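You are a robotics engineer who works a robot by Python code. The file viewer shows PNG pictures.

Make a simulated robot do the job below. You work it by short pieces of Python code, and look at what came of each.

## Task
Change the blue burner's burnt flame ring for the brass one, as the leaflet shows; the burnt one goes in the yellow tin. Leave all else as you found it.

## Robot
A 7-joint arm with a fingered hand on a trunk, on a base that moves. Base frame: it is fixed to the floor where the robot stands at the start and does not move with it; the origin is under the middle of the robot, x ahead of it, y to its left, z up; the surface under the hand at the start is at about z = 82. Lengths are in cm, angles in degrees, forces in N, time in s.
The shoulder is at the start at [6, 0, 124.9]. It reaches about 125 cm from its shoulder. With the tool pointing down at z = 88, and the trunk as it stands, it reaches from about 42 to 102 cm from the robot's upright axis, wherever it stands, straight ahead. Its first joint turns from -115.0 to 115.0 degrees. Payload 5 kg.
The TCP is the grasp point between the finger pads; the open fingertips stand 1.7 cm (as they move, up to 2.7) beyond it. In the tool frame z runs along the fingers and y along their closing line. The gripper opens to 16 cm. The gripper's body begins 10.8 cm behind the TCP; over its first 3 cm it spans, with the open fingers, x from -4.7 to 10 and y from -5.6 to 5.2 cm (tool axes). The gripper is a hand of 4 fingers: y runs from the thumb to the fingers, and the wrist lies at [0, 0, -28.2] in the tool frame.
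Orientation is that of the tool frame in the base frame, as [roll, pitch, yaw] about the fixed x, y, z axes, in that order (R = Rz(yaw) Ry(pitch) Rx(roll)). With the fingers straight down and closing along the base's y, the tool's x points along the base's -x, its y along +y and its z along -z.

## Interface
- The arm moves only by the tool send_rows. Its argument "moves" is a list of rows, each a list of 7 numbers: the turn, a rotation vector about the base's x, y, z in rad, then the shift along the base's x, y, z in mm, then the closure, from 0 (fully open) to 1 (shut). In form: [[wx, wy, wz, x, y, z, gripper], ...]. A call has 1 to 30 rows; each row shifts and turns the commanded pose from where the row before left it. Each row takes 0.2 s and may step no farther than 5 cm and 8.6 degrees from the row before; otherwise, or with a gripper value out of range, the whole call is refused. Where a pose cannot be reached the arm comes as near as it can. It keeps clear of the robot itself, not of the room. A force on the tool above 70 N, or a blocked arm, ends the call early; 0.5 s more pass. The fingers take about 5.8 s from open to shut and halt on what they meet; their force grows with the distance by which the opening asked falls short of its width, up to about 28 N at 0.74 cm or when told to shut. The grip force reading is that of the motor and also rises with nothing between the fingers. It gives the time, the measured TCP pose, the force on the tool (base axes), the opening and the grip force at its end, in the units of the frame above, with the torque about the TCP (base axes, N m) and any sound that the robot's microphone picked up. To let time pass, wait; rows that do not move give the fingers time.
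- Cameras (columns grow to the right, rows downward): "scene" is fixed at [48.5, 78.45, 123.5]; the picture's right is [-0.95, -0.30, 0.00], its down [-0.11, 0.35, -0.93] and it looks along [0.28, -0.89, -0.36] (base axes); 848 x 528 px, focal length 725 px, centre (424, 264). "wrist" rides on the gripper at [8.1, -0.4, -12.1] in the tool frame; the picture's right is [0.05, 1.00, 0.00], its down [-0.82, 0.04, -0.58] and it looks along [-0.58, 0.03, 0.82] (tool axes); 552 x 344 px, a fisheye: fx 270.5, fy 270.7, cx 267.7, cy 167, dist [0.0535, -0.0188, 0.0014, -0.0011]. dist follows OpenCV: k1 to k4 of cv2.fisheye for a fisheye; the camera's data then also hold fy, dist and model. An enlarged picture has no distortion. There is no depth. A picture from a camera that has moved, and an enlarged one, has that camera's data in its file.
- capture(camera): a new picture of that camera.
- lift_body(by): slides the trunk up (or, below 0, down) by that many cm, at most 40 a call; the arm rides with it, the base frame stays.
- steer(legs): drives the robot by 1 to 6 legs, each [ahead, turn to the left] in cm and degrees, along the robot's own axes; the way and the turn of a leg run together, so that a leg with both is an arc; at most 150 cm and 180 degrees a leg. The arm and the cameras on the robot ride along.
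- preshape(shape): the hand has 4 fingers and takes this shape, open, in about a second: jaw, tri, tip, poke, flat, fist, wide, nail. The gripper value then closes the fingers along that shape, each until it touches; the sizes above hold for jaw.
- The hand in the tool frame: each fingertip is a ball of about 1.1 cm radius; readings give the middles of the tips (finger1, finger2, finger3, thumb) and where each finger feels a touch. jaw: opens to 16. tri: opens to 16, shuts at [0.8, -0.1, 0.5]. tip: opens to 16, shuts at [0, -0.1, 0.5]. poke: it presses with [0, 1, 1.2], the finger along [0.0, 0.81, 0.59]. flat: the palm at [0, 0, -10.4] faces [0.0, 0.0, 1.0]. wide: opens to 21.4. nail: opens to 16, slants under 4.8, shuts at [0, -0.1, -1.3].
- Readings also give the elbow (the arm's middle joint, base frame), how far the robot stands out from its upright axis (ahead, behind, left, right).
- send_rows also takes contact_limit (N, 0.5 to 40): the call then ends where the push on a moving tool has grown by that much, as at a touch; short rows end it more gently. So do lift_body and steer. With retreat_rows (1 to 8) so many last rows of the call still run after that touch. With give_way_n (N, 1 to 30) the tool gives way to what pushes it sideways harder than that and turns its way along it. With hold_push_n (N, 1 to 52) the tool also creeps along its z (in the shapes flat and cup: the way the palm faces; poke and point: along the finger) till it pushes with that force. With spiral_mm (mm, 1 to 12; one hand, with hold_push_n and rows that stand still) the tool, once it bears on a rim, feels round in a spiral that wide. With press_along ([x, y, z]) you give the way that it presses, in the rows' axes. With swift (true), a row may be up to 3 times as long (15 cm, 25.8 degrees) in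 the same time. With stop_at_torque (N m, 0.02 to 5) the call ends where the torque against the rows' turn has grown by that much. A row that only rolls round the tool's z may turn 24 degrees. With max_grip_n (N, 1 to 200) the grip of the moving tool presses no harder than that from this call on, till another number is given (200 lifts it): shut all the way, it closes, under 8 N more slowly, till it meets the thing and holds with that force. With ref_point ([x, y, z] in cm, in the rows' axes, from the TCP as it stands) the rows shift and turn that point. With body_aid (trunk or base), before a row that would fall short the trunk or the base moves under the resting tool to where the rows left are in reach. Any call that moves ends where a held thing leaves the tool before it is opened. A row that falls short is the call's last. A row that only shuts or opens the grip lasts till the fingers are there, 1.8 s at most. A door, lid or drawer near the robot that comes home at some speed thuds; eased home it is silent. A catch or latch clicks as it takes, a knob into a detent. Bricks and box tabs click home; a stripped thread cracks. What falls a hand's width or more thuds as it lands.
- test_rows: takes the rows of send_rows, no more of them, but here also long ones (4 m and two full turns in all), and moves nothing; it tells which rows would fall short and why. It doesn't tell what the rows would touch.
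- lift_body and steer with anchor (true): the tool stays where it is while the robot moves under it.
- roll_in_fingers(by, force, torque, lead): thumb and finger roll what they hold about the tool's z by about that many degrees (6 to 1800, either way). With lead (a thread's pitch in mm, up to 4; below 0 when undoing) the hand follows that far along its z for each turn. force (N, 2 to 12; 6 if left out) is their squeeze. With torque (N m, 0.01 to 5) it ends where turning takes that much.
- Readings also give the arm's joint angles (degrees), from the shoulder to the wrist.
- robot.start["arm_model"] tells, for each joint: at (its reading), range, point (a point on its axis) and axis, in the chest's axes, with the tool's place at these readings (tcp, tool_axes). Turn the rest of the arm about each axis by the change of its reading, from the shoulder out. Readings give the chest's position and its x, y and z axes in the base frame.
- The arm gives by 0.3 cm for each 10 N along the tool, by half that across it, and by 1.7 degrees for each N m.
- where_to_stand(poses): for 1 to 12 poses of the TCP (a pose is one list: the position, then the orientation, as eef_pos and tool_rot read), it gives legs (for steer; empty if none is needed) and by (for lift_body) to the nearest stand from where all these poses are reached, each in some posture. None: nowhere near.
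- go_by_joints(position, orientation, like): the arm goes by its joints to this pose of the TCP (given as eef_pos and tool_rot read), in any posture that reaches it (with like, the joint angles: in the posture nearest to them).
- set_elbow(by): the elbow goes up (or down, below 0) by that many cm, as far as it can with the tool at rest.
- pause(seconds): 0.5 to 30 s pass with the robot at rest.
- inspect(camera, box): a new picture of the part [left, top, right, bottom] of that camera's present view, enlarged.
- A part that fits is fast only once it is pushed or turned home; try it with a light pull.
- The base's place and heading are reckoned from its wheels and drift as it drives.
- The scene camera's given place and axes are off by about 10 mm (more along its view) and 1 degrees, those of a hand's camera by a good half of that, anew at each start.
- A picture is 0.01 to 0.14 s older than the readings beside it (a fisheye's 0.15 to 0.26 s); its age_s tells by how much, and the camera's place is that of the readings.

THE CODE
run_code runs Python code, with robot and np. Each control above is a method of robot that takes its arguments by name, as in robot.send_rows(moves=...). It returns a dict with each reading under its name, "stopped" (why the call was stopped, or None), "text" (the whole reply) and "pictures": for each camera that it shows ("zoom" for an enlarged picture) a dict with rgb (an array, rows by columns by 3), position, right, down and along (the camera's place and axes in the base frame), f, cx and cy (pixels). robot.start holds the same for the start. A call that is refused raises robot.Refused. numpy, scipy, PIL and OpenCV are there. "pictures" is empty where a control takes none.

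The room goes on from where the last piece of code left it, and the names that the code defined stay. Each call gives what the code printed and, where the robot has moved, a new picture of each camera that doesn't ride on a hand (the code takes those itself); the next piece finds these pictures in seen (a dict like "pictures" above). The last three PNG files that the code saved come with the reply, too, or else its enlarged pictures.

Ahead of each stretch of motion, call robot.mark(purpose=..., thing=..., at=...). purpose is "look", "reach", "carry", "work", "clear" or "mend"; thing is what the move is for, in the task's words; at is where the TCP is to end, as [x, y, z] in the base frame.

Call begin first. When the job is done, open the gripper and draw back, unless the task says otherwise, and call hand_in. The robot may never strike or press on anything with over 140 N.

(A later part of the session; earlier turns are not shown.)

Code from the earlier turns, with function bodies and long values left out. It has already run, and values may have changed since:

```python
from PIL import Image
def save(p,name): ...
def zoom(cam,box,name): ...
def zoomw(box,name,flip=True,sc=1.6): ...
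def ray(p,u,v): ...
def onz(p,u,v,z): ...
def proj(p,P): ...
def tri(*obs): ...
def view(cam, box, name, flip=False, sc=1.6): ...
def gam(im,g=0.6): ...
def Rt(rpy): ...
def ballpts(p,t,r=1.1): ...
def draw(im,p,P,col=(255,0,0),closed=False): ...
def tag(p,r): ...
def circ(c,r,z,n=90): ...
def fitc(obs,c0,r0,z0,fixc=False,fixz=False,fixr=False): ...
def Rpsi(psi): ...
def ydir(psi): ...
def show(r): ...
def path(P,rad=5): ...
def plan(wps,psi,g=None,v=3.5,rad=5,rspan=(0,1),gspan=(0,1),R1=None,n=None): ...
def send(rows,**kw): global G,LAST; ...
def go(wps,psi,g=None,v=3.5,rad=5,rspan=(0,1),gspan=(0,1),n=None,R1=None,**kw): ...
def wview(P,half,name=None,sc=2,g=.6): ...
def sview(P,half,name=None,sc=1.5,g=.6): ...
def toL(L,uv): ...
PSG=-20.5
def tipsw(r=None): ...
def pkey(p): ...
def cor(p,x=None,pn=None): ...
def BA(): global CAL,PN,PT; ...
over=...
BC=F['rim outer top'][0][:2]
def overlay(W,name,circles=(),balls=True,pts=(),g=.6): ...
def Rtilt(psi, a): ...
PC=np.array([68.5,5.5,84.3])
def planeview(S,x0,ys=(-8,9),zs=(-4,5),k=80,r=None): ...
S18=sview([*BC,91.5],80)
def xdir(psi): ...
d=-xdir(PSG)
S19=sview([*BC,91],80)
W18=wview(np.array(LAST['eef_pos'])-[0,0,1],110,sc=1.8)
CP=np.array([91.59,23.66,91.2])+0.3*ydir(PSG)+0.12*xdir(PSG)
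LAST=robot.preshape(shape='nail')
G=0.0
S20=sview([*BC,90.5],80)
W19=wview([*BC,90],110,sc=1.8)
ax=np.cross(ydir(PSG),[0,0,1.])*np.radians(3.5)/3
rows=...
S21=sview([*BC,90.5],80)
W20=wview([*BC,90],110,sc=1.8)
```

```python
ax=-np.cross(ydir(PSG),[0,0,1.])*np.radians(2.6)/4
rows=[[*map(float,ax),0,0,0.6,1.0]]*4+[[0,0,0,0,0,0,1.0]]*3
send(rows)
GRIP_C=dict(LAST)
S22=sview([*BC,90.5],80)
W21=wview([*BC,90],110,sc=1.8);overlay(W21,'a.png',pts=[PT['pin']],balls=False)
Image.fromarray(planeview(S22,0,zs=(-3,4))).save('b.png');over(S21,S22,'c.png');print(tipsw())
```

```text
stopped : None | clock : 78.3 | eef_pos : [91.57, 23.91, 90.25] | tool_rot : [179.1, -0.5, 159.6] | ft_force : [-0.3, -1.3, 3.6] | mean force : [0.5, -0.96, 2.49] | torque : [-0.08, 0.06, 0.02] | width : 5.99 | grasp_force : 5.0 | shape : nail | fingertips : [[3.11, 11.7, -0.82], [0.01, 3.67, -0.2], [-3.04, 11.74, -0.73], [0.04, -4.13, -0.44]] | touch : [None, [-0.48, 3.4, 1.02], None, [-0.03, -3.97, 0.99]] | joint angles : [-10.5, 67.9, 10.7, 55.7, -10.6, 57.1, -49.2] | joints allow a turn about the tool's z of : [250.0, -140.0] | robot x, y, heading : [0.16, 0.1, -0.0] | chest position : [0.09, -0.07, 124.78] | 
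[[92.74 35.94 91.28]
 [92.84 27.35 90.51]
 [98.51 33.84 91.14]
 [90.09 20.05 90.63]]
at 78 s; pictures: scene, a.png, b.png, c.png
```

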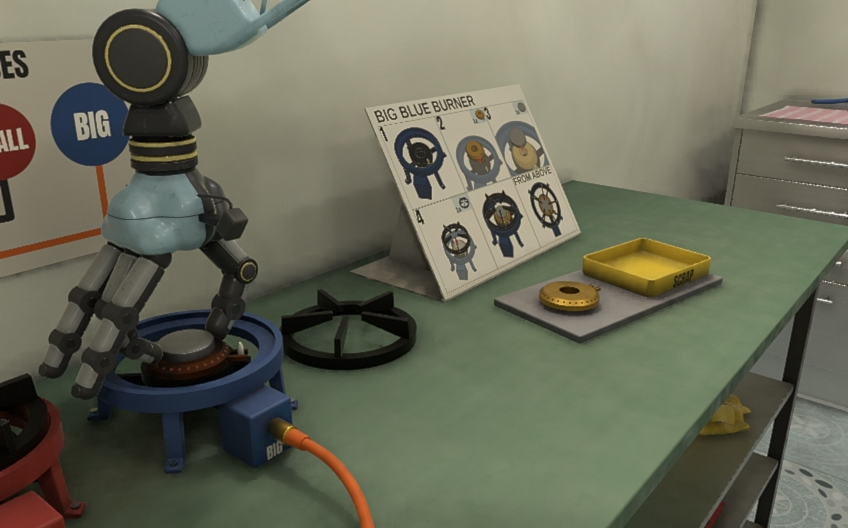

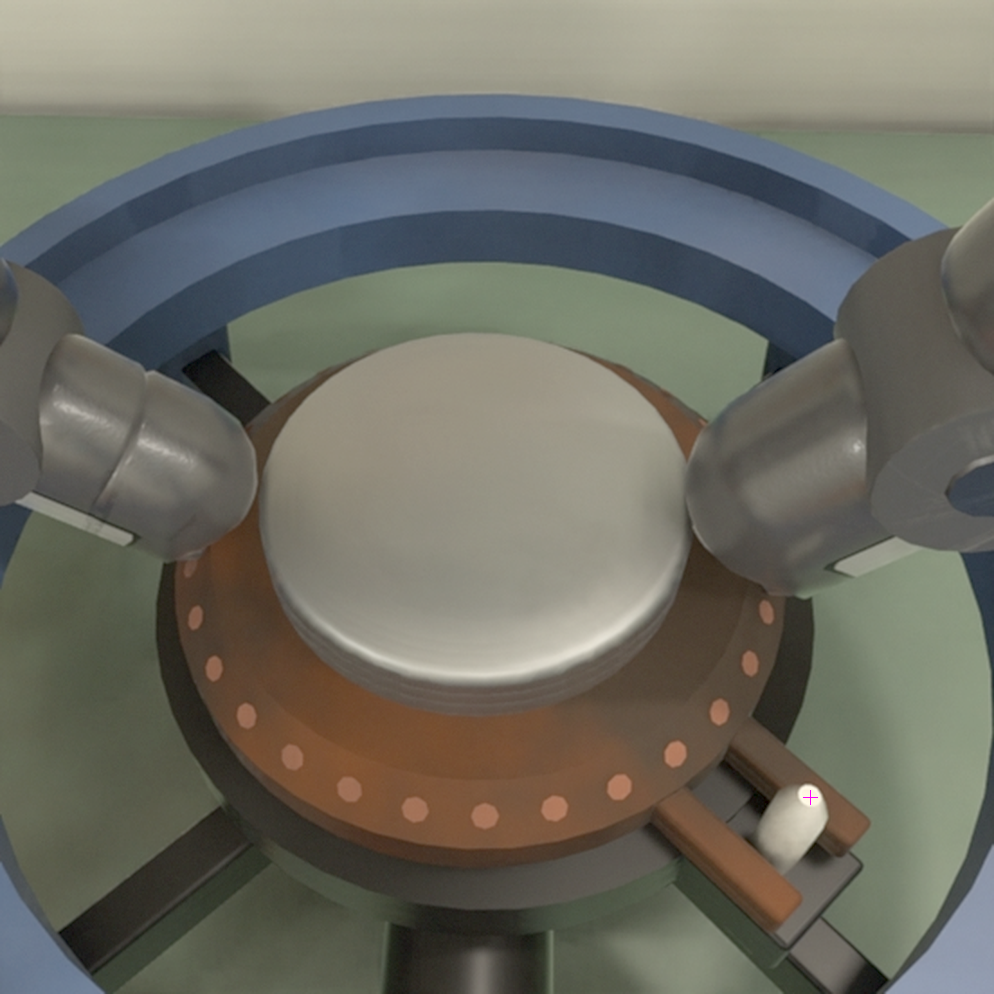

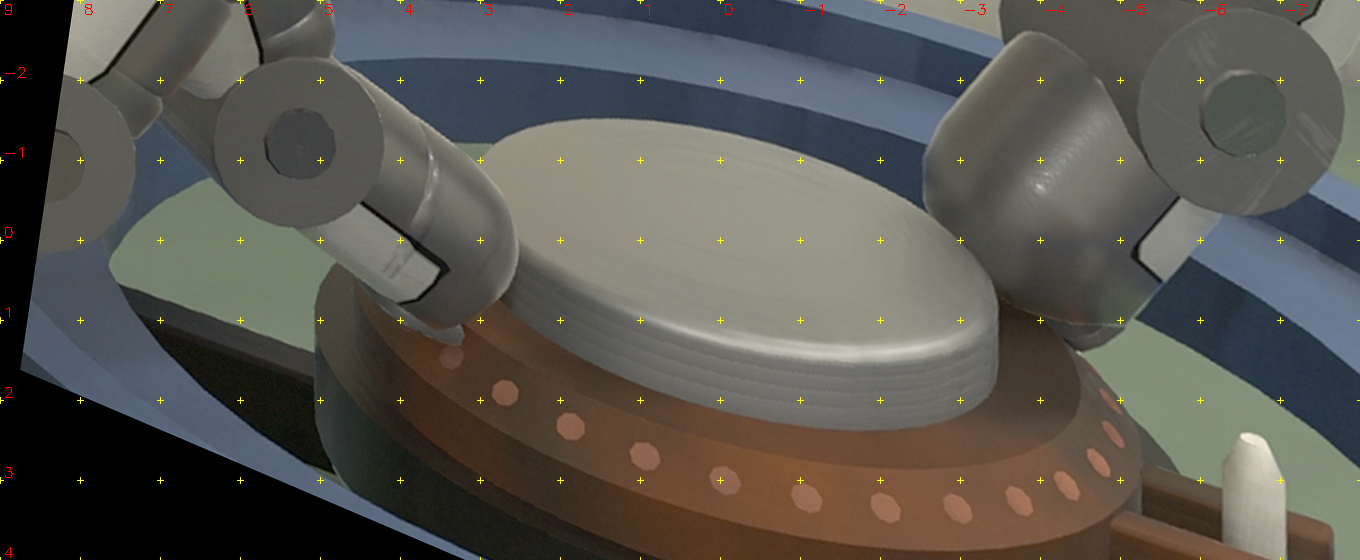

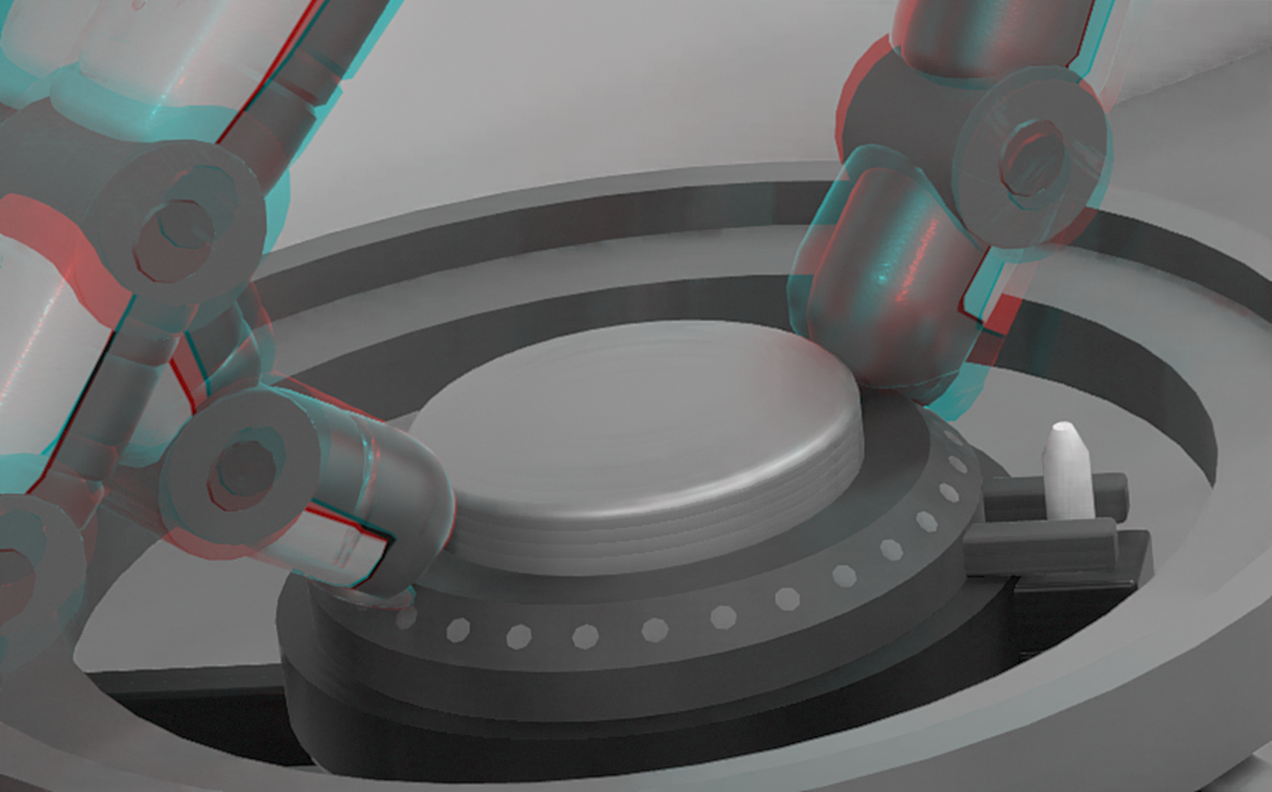

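```python
send([[0,0,0,0,0,0.7,1.0]]*9+[[0,0,0,0,0,0,1.0]]*2)
S23=sview([*BC,90.5],80)
W22=wview([*BC,90],110,sc=1.8);overlay(W22,'a.png',pts=[PT['pin']],balls=False)
Image.fromarray(planeview(S23,0,zs=(-3,4))).save('b.png');over(S22,S23,'c.png');print(tipsw())
```

```text
stopped : stopped in row 7: the held thing left the tool; the commanded pose is now the measured one | clock : 79.9 | eef_pos : [91.54, 23.96, 90.67] | tool_rot : [179.1, -0.4, 159.6] | ft_force : [0.2, 0.1, -0.4] | torque : [0.01, -0.01, -0.02] | width : 5.54 | grasp_force : 0.0 | shape : nail | fingertips : [[3.11, 11.7, -0.82], [0.02, 3.36, -0.61], [-3.04, 11.74, -0.73], [0.01, -3.71, -0.98]] | joint angles : [-10.5, 67.7, 10.7, 55.5, -10.5, 57.4, -49.2] | joints allow a turn about the tool's z of : [250.0, -140.0] | robot x, y, heading : [0.16, 0.1, -0.0] | chest position : [0.12, -0.06, 124.78] | stopped in row 7 : the held thing left the tool; the commanded pose is now the measured one | 
[[92.7  35.99 91.7 ]
 [92.69 27.11 91.33]
 [98.48 33.89 91.56]
 [90.24 20.47 91.59]]
at 80 s; pictures: scene, a.png, b.png, c.png
```

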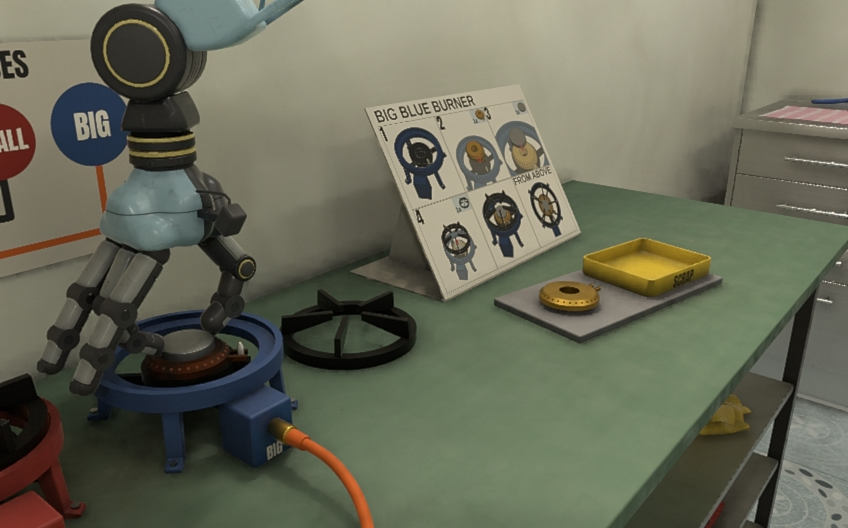

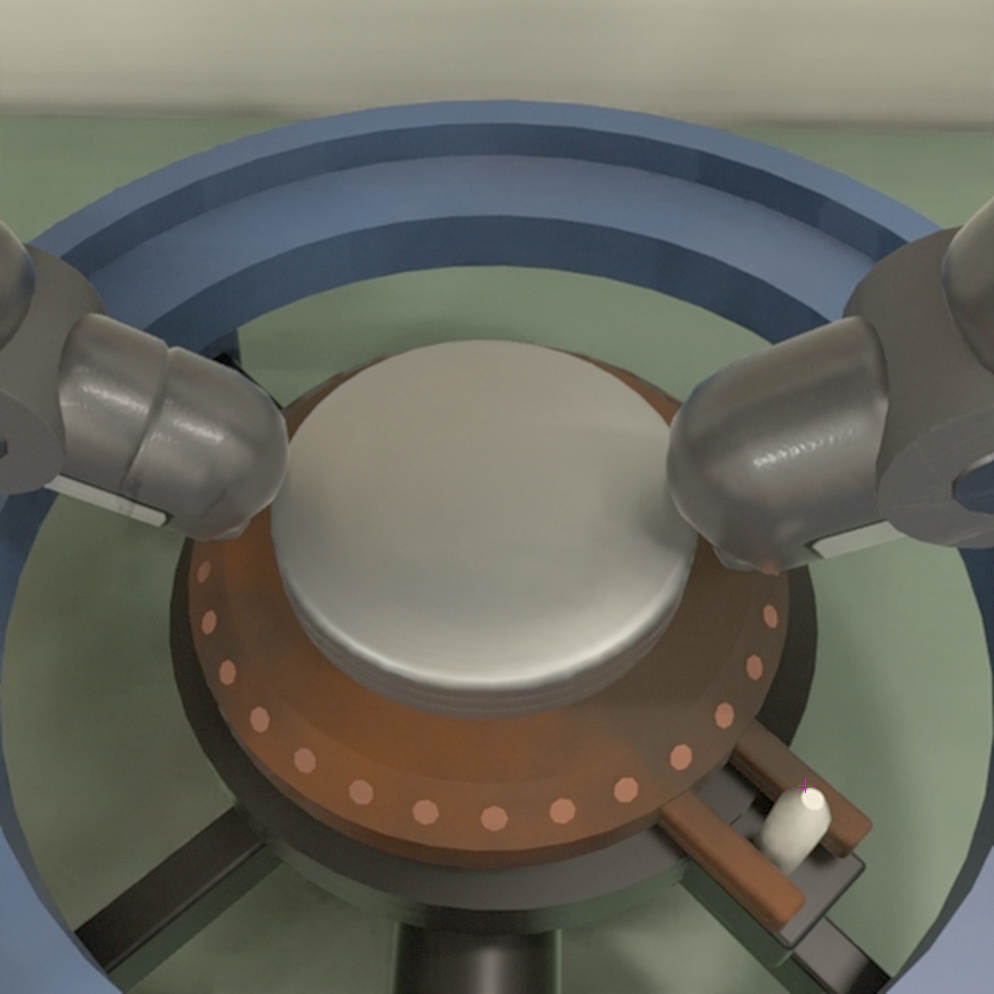

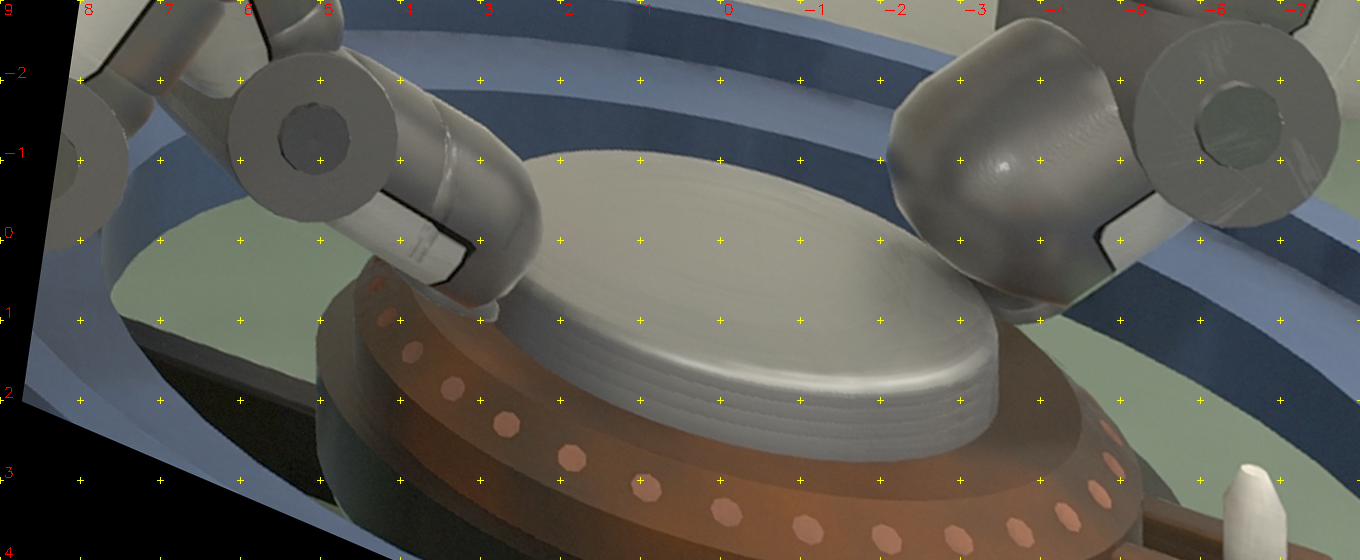

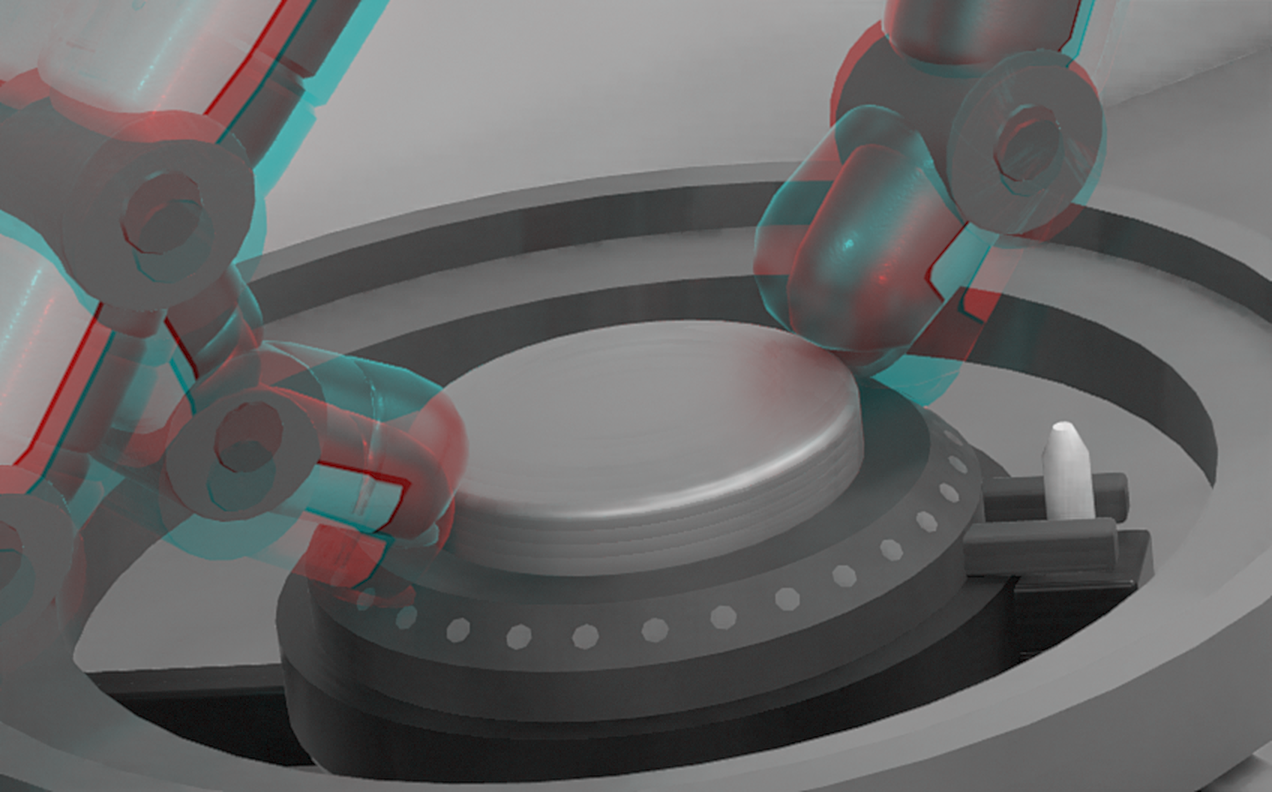

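```python
G=0.655
send([[0,0,0,0,0,-2,G],[0,0,0,0,0,-2,G],[0,0,0,0,0,-1.3,G],[0,0,0,0,0,0,0.69]]+[[0,0,0,0,0,0,1.0]]*4)
GRIP_C=dict(LAST)
S24=sview([*BC,90.5],80)
W23=wview([*BC,90],110,sc=1.8);overlay(W23,'a.png',pts=[PT['pin']],balls=False)
Image.fromarray(planeview(S24,0,zs=(-3,4))).save('b.png');over(S23,S24,'c.png');print(tipsw())
```

```text
stopped : None | clock : 84.9 | eef_pos : [91.57, 23.96, 90.25] | tool_rot : [179.2, -0.4, 159.6] | ft_force : [-0.2, 0.2, 0.4] | mean force : [-0.34, -0.11, 0.44] | torque : [-0.09, 0.03, 0.0] | width : 4.32 | grasp_force : 27.5 | shape : nail | fingertips : [[3.05, 10.43, 0.11], [-0.01, 3.04, -1.08], [-3.0, 10.01, 0.3], [0.03, -3.74, -1.23]] | touch : [None, [0.21, 2.43, -0.12], None, [-0.22, -2.97, 0.07]] | joint angles : [-10.6, 68.0, 10.6, 55.5, -10.6, 57.2, -49.1] | joints allow a turn about the tool's z of : [250.0, -140.0] | robot x, y, heading : [0.16, 0.1, -0.0] | chest position : [0.1, -0.06, 124.78] | 
[[92.35 34.8  90.31]
 [92.64 26.79 91.37]
 [97.87 32.3  90.07]
 [90.24 20.45 91.43]]
at 85 s; pictures: scene, a.png, b.png, c.png
```

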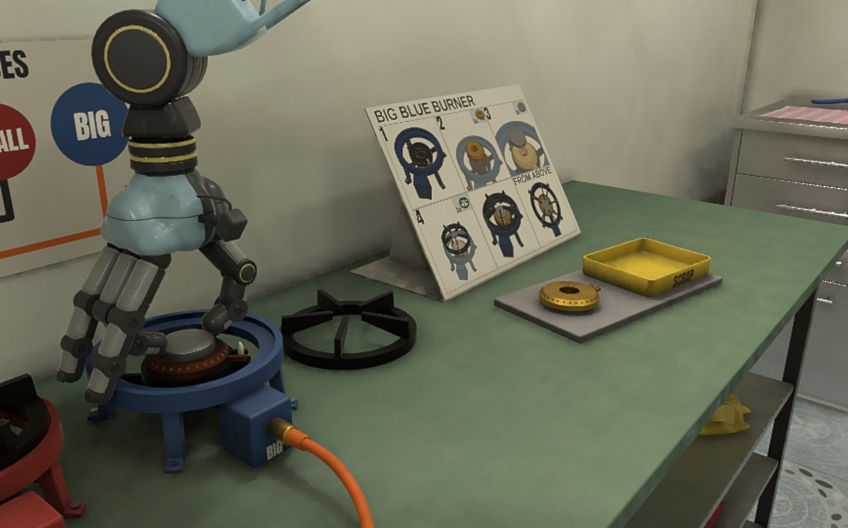

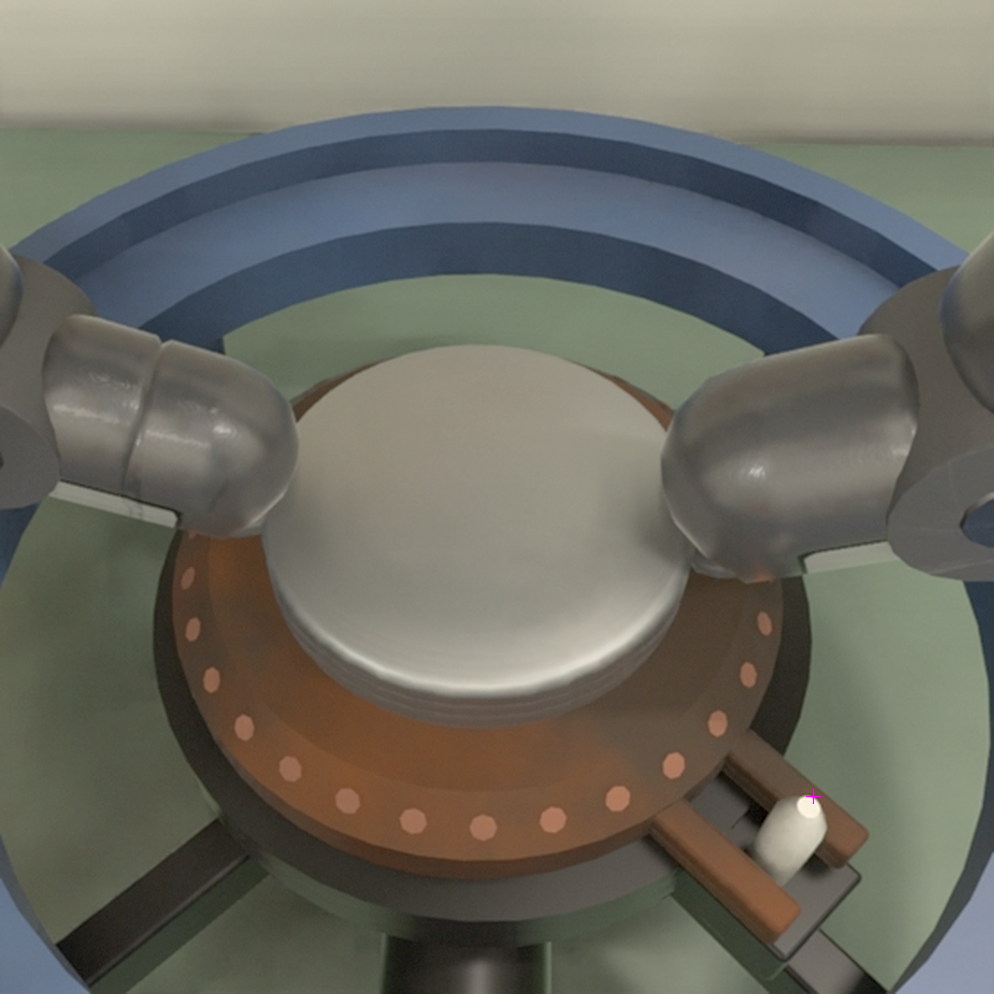

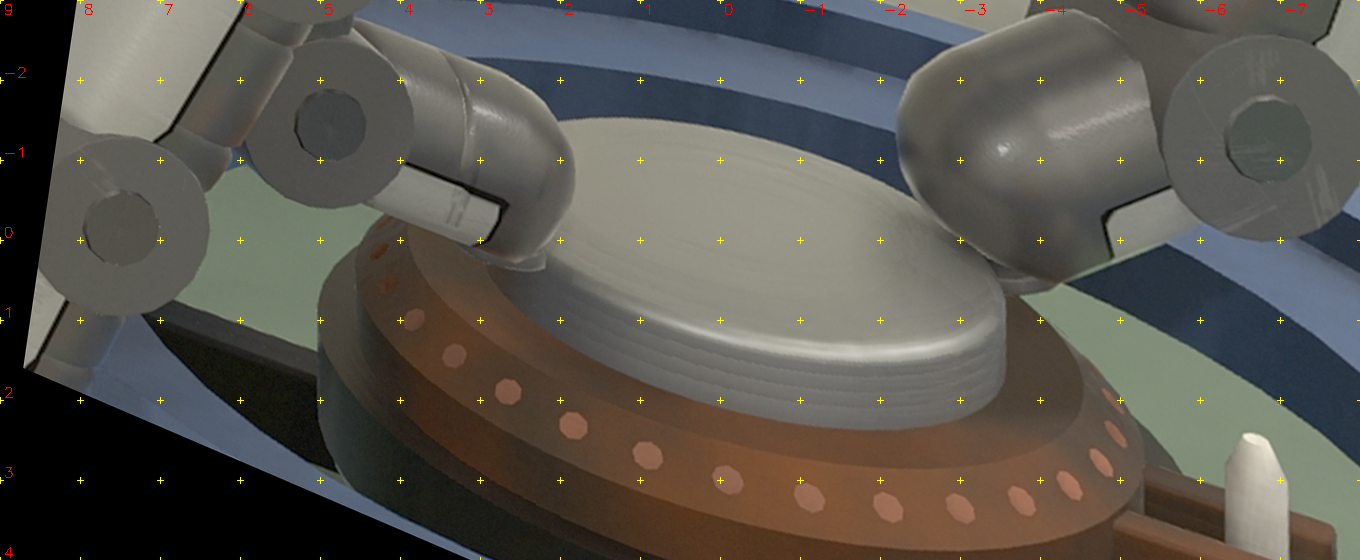

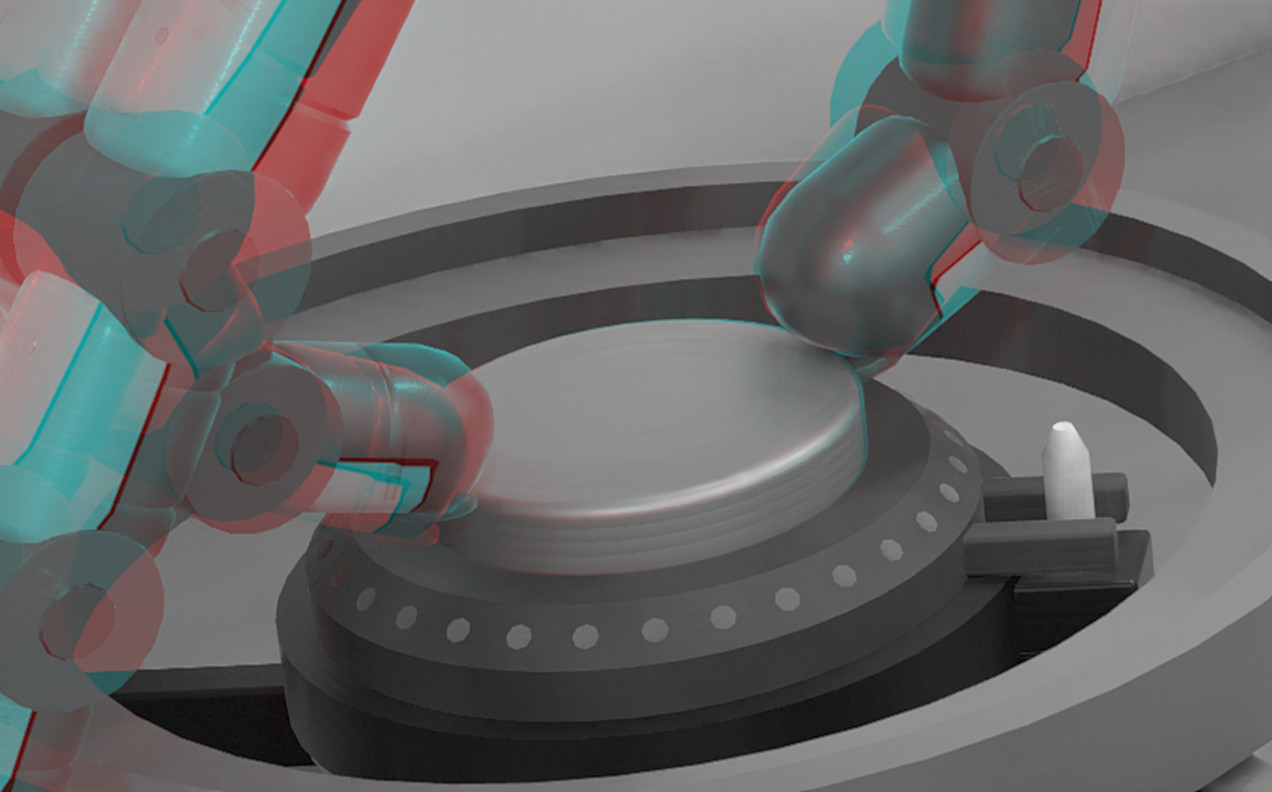

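```python
robot.mark(purpose='carry',thing='burner cap, to the free bench',at=PC.tolist())
Wa=tag(view('wrist',[170,60,390,280],None,flip=True,sc=2),LAST)
d=xdir(PSG)
send([[0,0,0,float(d[0]*a),float(d[1]*a),z,1.0] for a,z in ((0,1),(0,2),(0,3),(0,4),(2,4),(5,2),(7,1),(5,0),(2,0),(0,0),(0,0))])
Wb=tag(view('wrist',[170,60,390,280],None,flip=True,sc=2),LAST)
over(Wa,Wb,'a.png')
S25=sview([*BC,91],80,'b.png')
```

```text
stopped : None | clock : 87.2 | eef_pos : [89.59, 24.82, 91.85] | tool_rot : [179.1, -0.4, 159.6] | ft_force : [0.4, -0.4, -1.4] | mean force : [0.35, -0.17, -2.28] | torque : [0.01, 0.01, 0.0] | width : 4.27 | grasp_force : 27.9 | shape : nail | fingertips : [[2.97, 9.48, 0.5], [-0.09, 2.84, -1.08], [-3.02, 9.78, 0.35], [0.03, -3.74, -1.23]] | touch : [None, [0.18, 2.31, -0.09], None, [-0.41, -2.99, 0.05]] | joint angles : [-11.0, 64.4, 10.7, 61.0, -10.5, 55.2, -47.9] | joints allow a turn about the tool's z of : [250.0, -140.0] | robot x, y, heading : [0.16, 0.1, -0.0] | chest position : [0.13, -0.06, 124.78] |
at 87 s; pictures: scene, a.png, b.png
```

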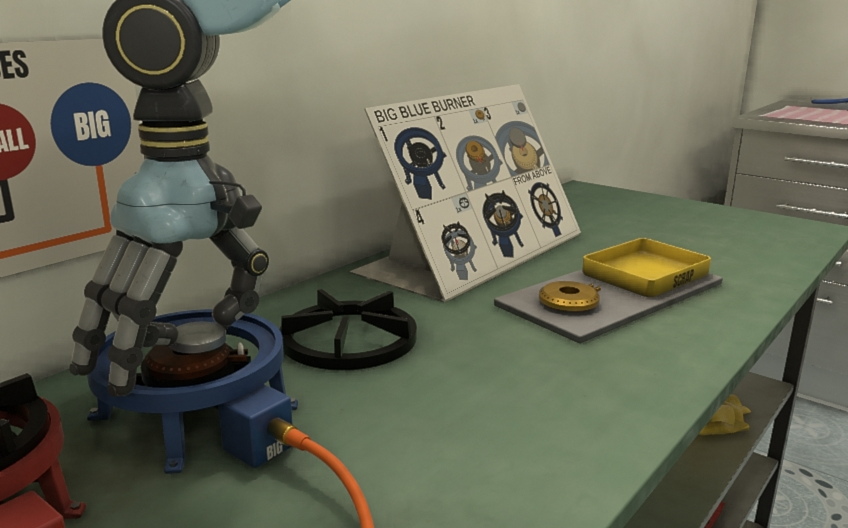

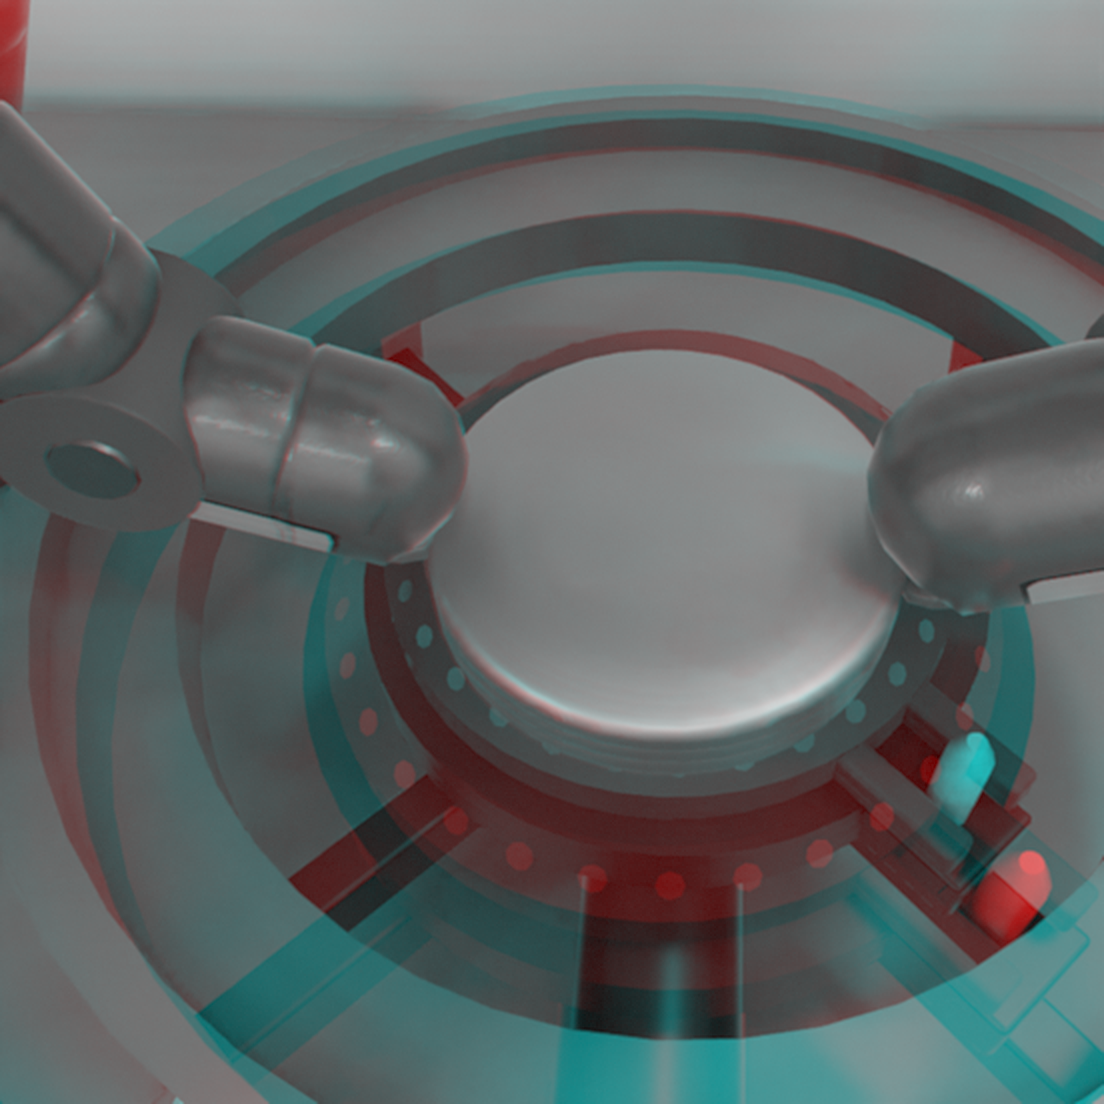

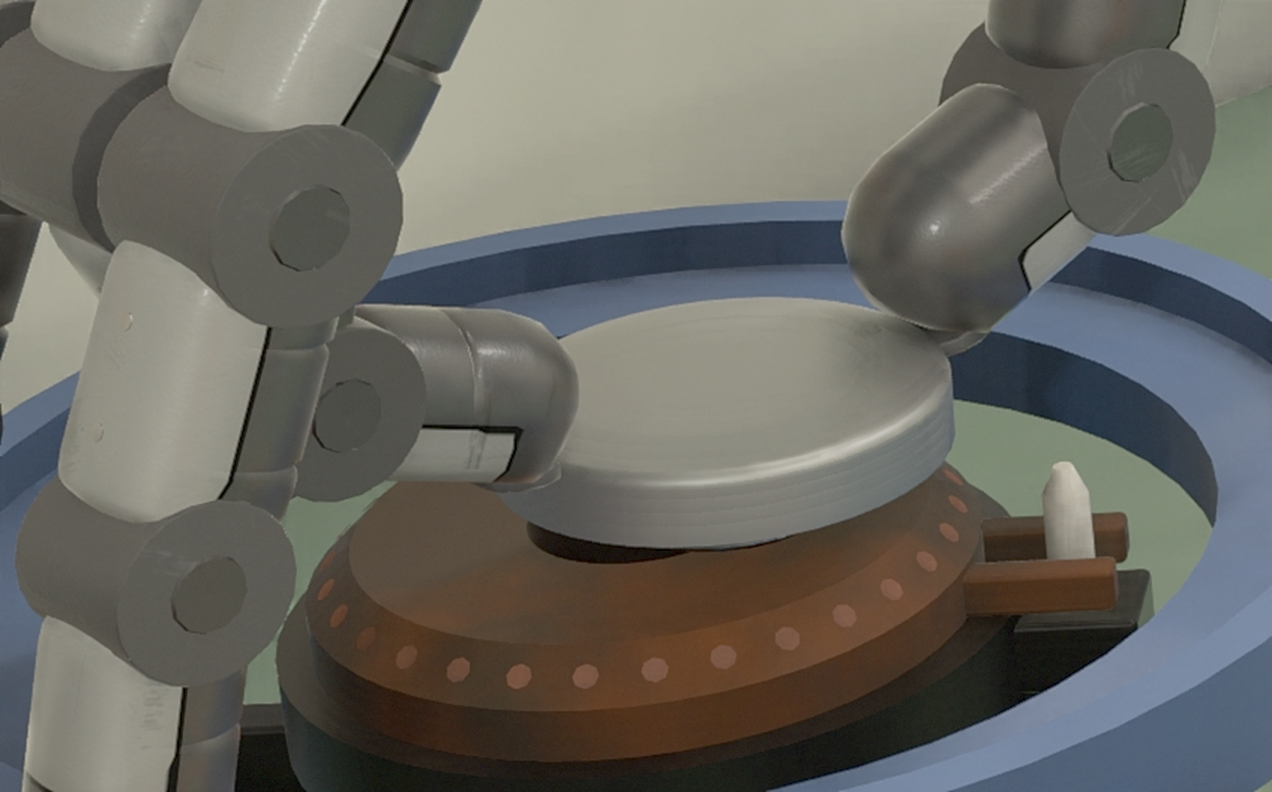

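```python
p=np.array(LAST['eef_pos'])
go([p+[-2.5,-1.5,1.7],[*PC[:2],93.0],[*PC[:2],84.8]],None,R1=Rtilt(PSG,2.0),rad=5,n=22)
if LAST['stopped'] is None:
    send([[0,0,0,0,0,-d,G] for d in (3,3,2,2,1.5,1.5,1.5,1.5,1.5,1.5)],contact_limit=3)
S26=sview(np.array(LAST['eef_pos'])+[1.5,4,0],90,'b.png')
W24=wview(np.array(LAST['eef_pos']),110,'a.png',sc=1.6)
```

```text
stopped : None | clock : 91.9 | eef_pos : [68.43, 5.51, 84.69] | tool_rot : [178.1, 0.0, 159.5] | ft_force : [-0.6, 1.1, -2.4] | torque : [0.03, 0.0, -0.01] | width : 4.27 | grasp_force : 27.5 | shape : nail | fingertips : [[2.97, 9.48, 0.5], [0.0, 2.9, -1.18], [-3.02, 9.78, 0.35], [0.08, -3.83, -1.0]] | touch : [None, [0.21, 2.2, -0.1], None, [-0.42, -3.19, 0.16]] | joint angles : [2.9, 50.1, 9.0, 108.1, -13.8, 22.0, -53.9] | joints allow a turn about the tool's z of : [290.0, -160.0] | robot x, y, heading : [0.16, 0.1, -0.0] | chest position : [0.13, -0.07, 124.78] | 
stopped : stopped in row 7: the force on the tool changed by as much as was asked; the commanded pose now lies on the row's line, as far along as the tool got | clock : 93.8 | eef_pos : [68.6, 5.5, 83.64] | tool_rot : [178.1, 0.1, 159.5] | ft_force : [-0.6, 0.7, -1.1] | torque : [0.01, -0.01, 0.0] | width : 4.27 | grasp_force : 28.6 | shape : nail | fingertips : [[2.97, 9.48, 0.5], [0.0, 2.9, -1.18], [-3.02, 9.78, 0.35], [0.08, -3.83, -1.0]] | touch : [None, [0.09, 2.34, -0.09], None, [-0.39, -3.2, 0.16]] | joint angles : [2.6, 51.1, 8.7, 107.8, -14.0, 21.2, -53.7] | joints allow a turn about the tool's z of : [290.0, -160.0] | robot x, y, heading : [0.16, 0.1, -0.0] | chest position : [0.12, -0.07, 124.77] | stopped in row 7 : the force on the tool changed by as much as was asked; the commanded pose now lies on the row's line, as far along as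 the tool got |
at 94 s; pictures: scene, b.png, a.png
```

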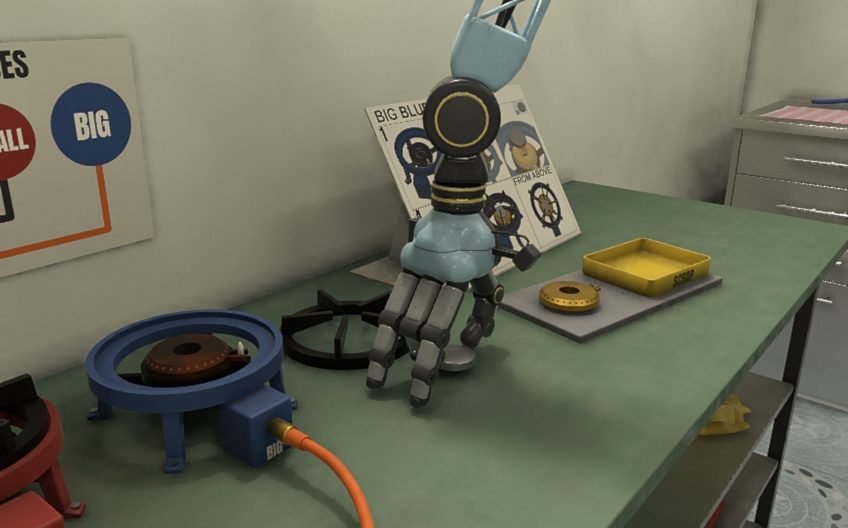

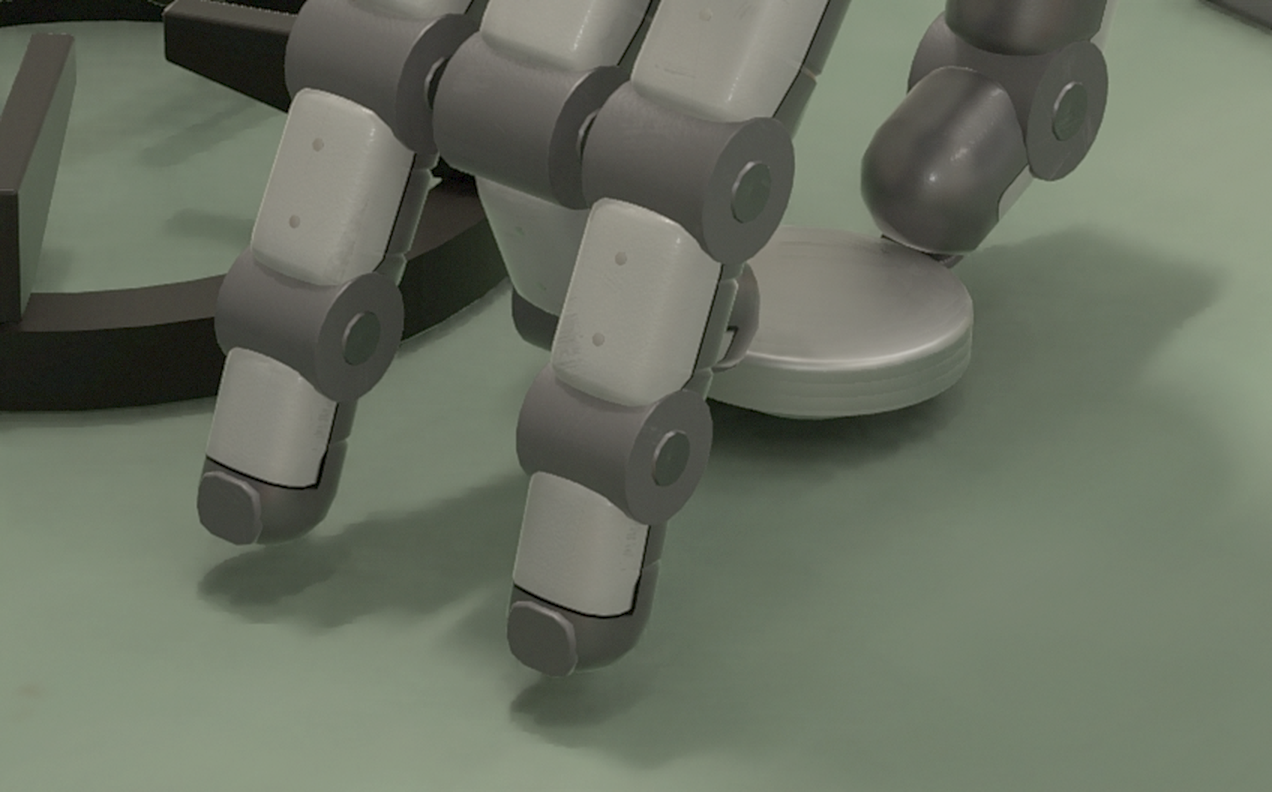

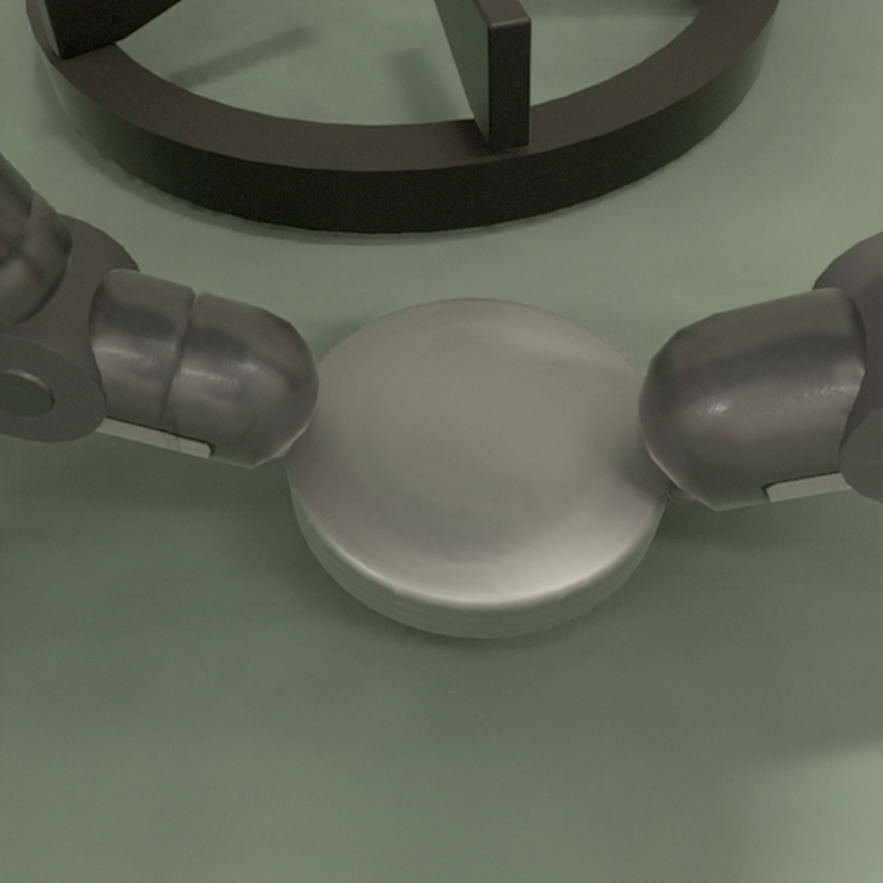

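```python
PARK_C=dict(LAST)
S27=view('scene',[130,315,265,399],None,sc=1.8)
robot.mark(purpose='clear',thing='burner cap',at=[70.5,7.0,92.5])
send([[0,0,0,0,0,-0.5,G],[0,0,0,0,0,0,0.68],[0,0,0,0,0,0,0.68],[0,0,0,0,0,2,0.66]]+[[0,0,0,x,y,z,g] for x,y,z,g in ((0,0,6,.64),(0,0,12,.6),(1,1,18,.57),(3,2,20,.54),(6,5,17,.51),(6,5,11,.48),(3,2,4,.45))])
LAST=robot.preshape(shape='jaw');G=0.0
RP=np.array([91.55,23.62,89.5])
robot.mark(purpose='reach',thing='burnt flame ring',at=RP.tolist())
go([RP+[-9,-7,5],RP+[0,0,4.8],RP+[0,0,2.2]],PSG,g=0.452,n=17,rad=3,gspan=(0,.9))
W25=wview([*BC,89.5],130,sc=2);overlay(W25,'a.png',[(RP,4.2,88.82),(RP,1.41,89.43)],pts=[PT['pin']])
overlay(S27,'b.png',[(RP,4.2,88.82),(RP,1.41,89.43)],balls=False)
S28=sview([*PC[:2],83],50,'c.png',sc=1.2)
```

```text
stopped : None | clock : 97.4 | eef_pos : [70.53, 6.97, 92.76] | tool_rot : [178.1, 0.1, 159.5] | ft_force : [-0.2, 0.0, -0.1] | torque : [-0.02, -0.01, -0.03] | width : 8.58 | grasp_force : 0.2 | shape : nail | fingertips : [[3.03, 12.53, -1.51], [0.03, 5.45, 0.58], [-2.97, 11.92, -1.14], [0.05, -5.59, 0.42]] | joint angles : [3.4, 43.7, 11.5, 106.4, -12.5, 30.2, -53.9] | joints allow a turn about the tool's z of : [290.0, -160.0] | robot x, y, heading : [0.16, 0.1, -0.0] | chest position : [0.11, -0.07, 124.78] | 
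stopped : None | clock : 102.2 | eef_pos : [91.55, 23.58, 91.48] | tool_rot : [179.5, -0.3, 159.4] | ft_force : [0.1, 0.3, -1.1] | torque : [0.0, -0.01, 0.03] | width : 8.65 | grasp_force : 0.0 | shape : jaw | fingertips : [[3.01, 5.42, 0.55], [0.06, 5.37, 0.59], [-3.03, 5.36, 0.58], [0.01, -5.52, 0.47]] | joint angles : [-10.1, 66.9, 11.5, 56.1, -11.9, 57.8, -48.4] | joints allow a turn about the tool's z of : [250.0, -140.0] | robot x, y, heading : [0.16, 0.1, -0.0] | chest position : [0.09, -0.06, 124.78] |
at 102 s; pictures: scene, a.png, b.png, c.png
```

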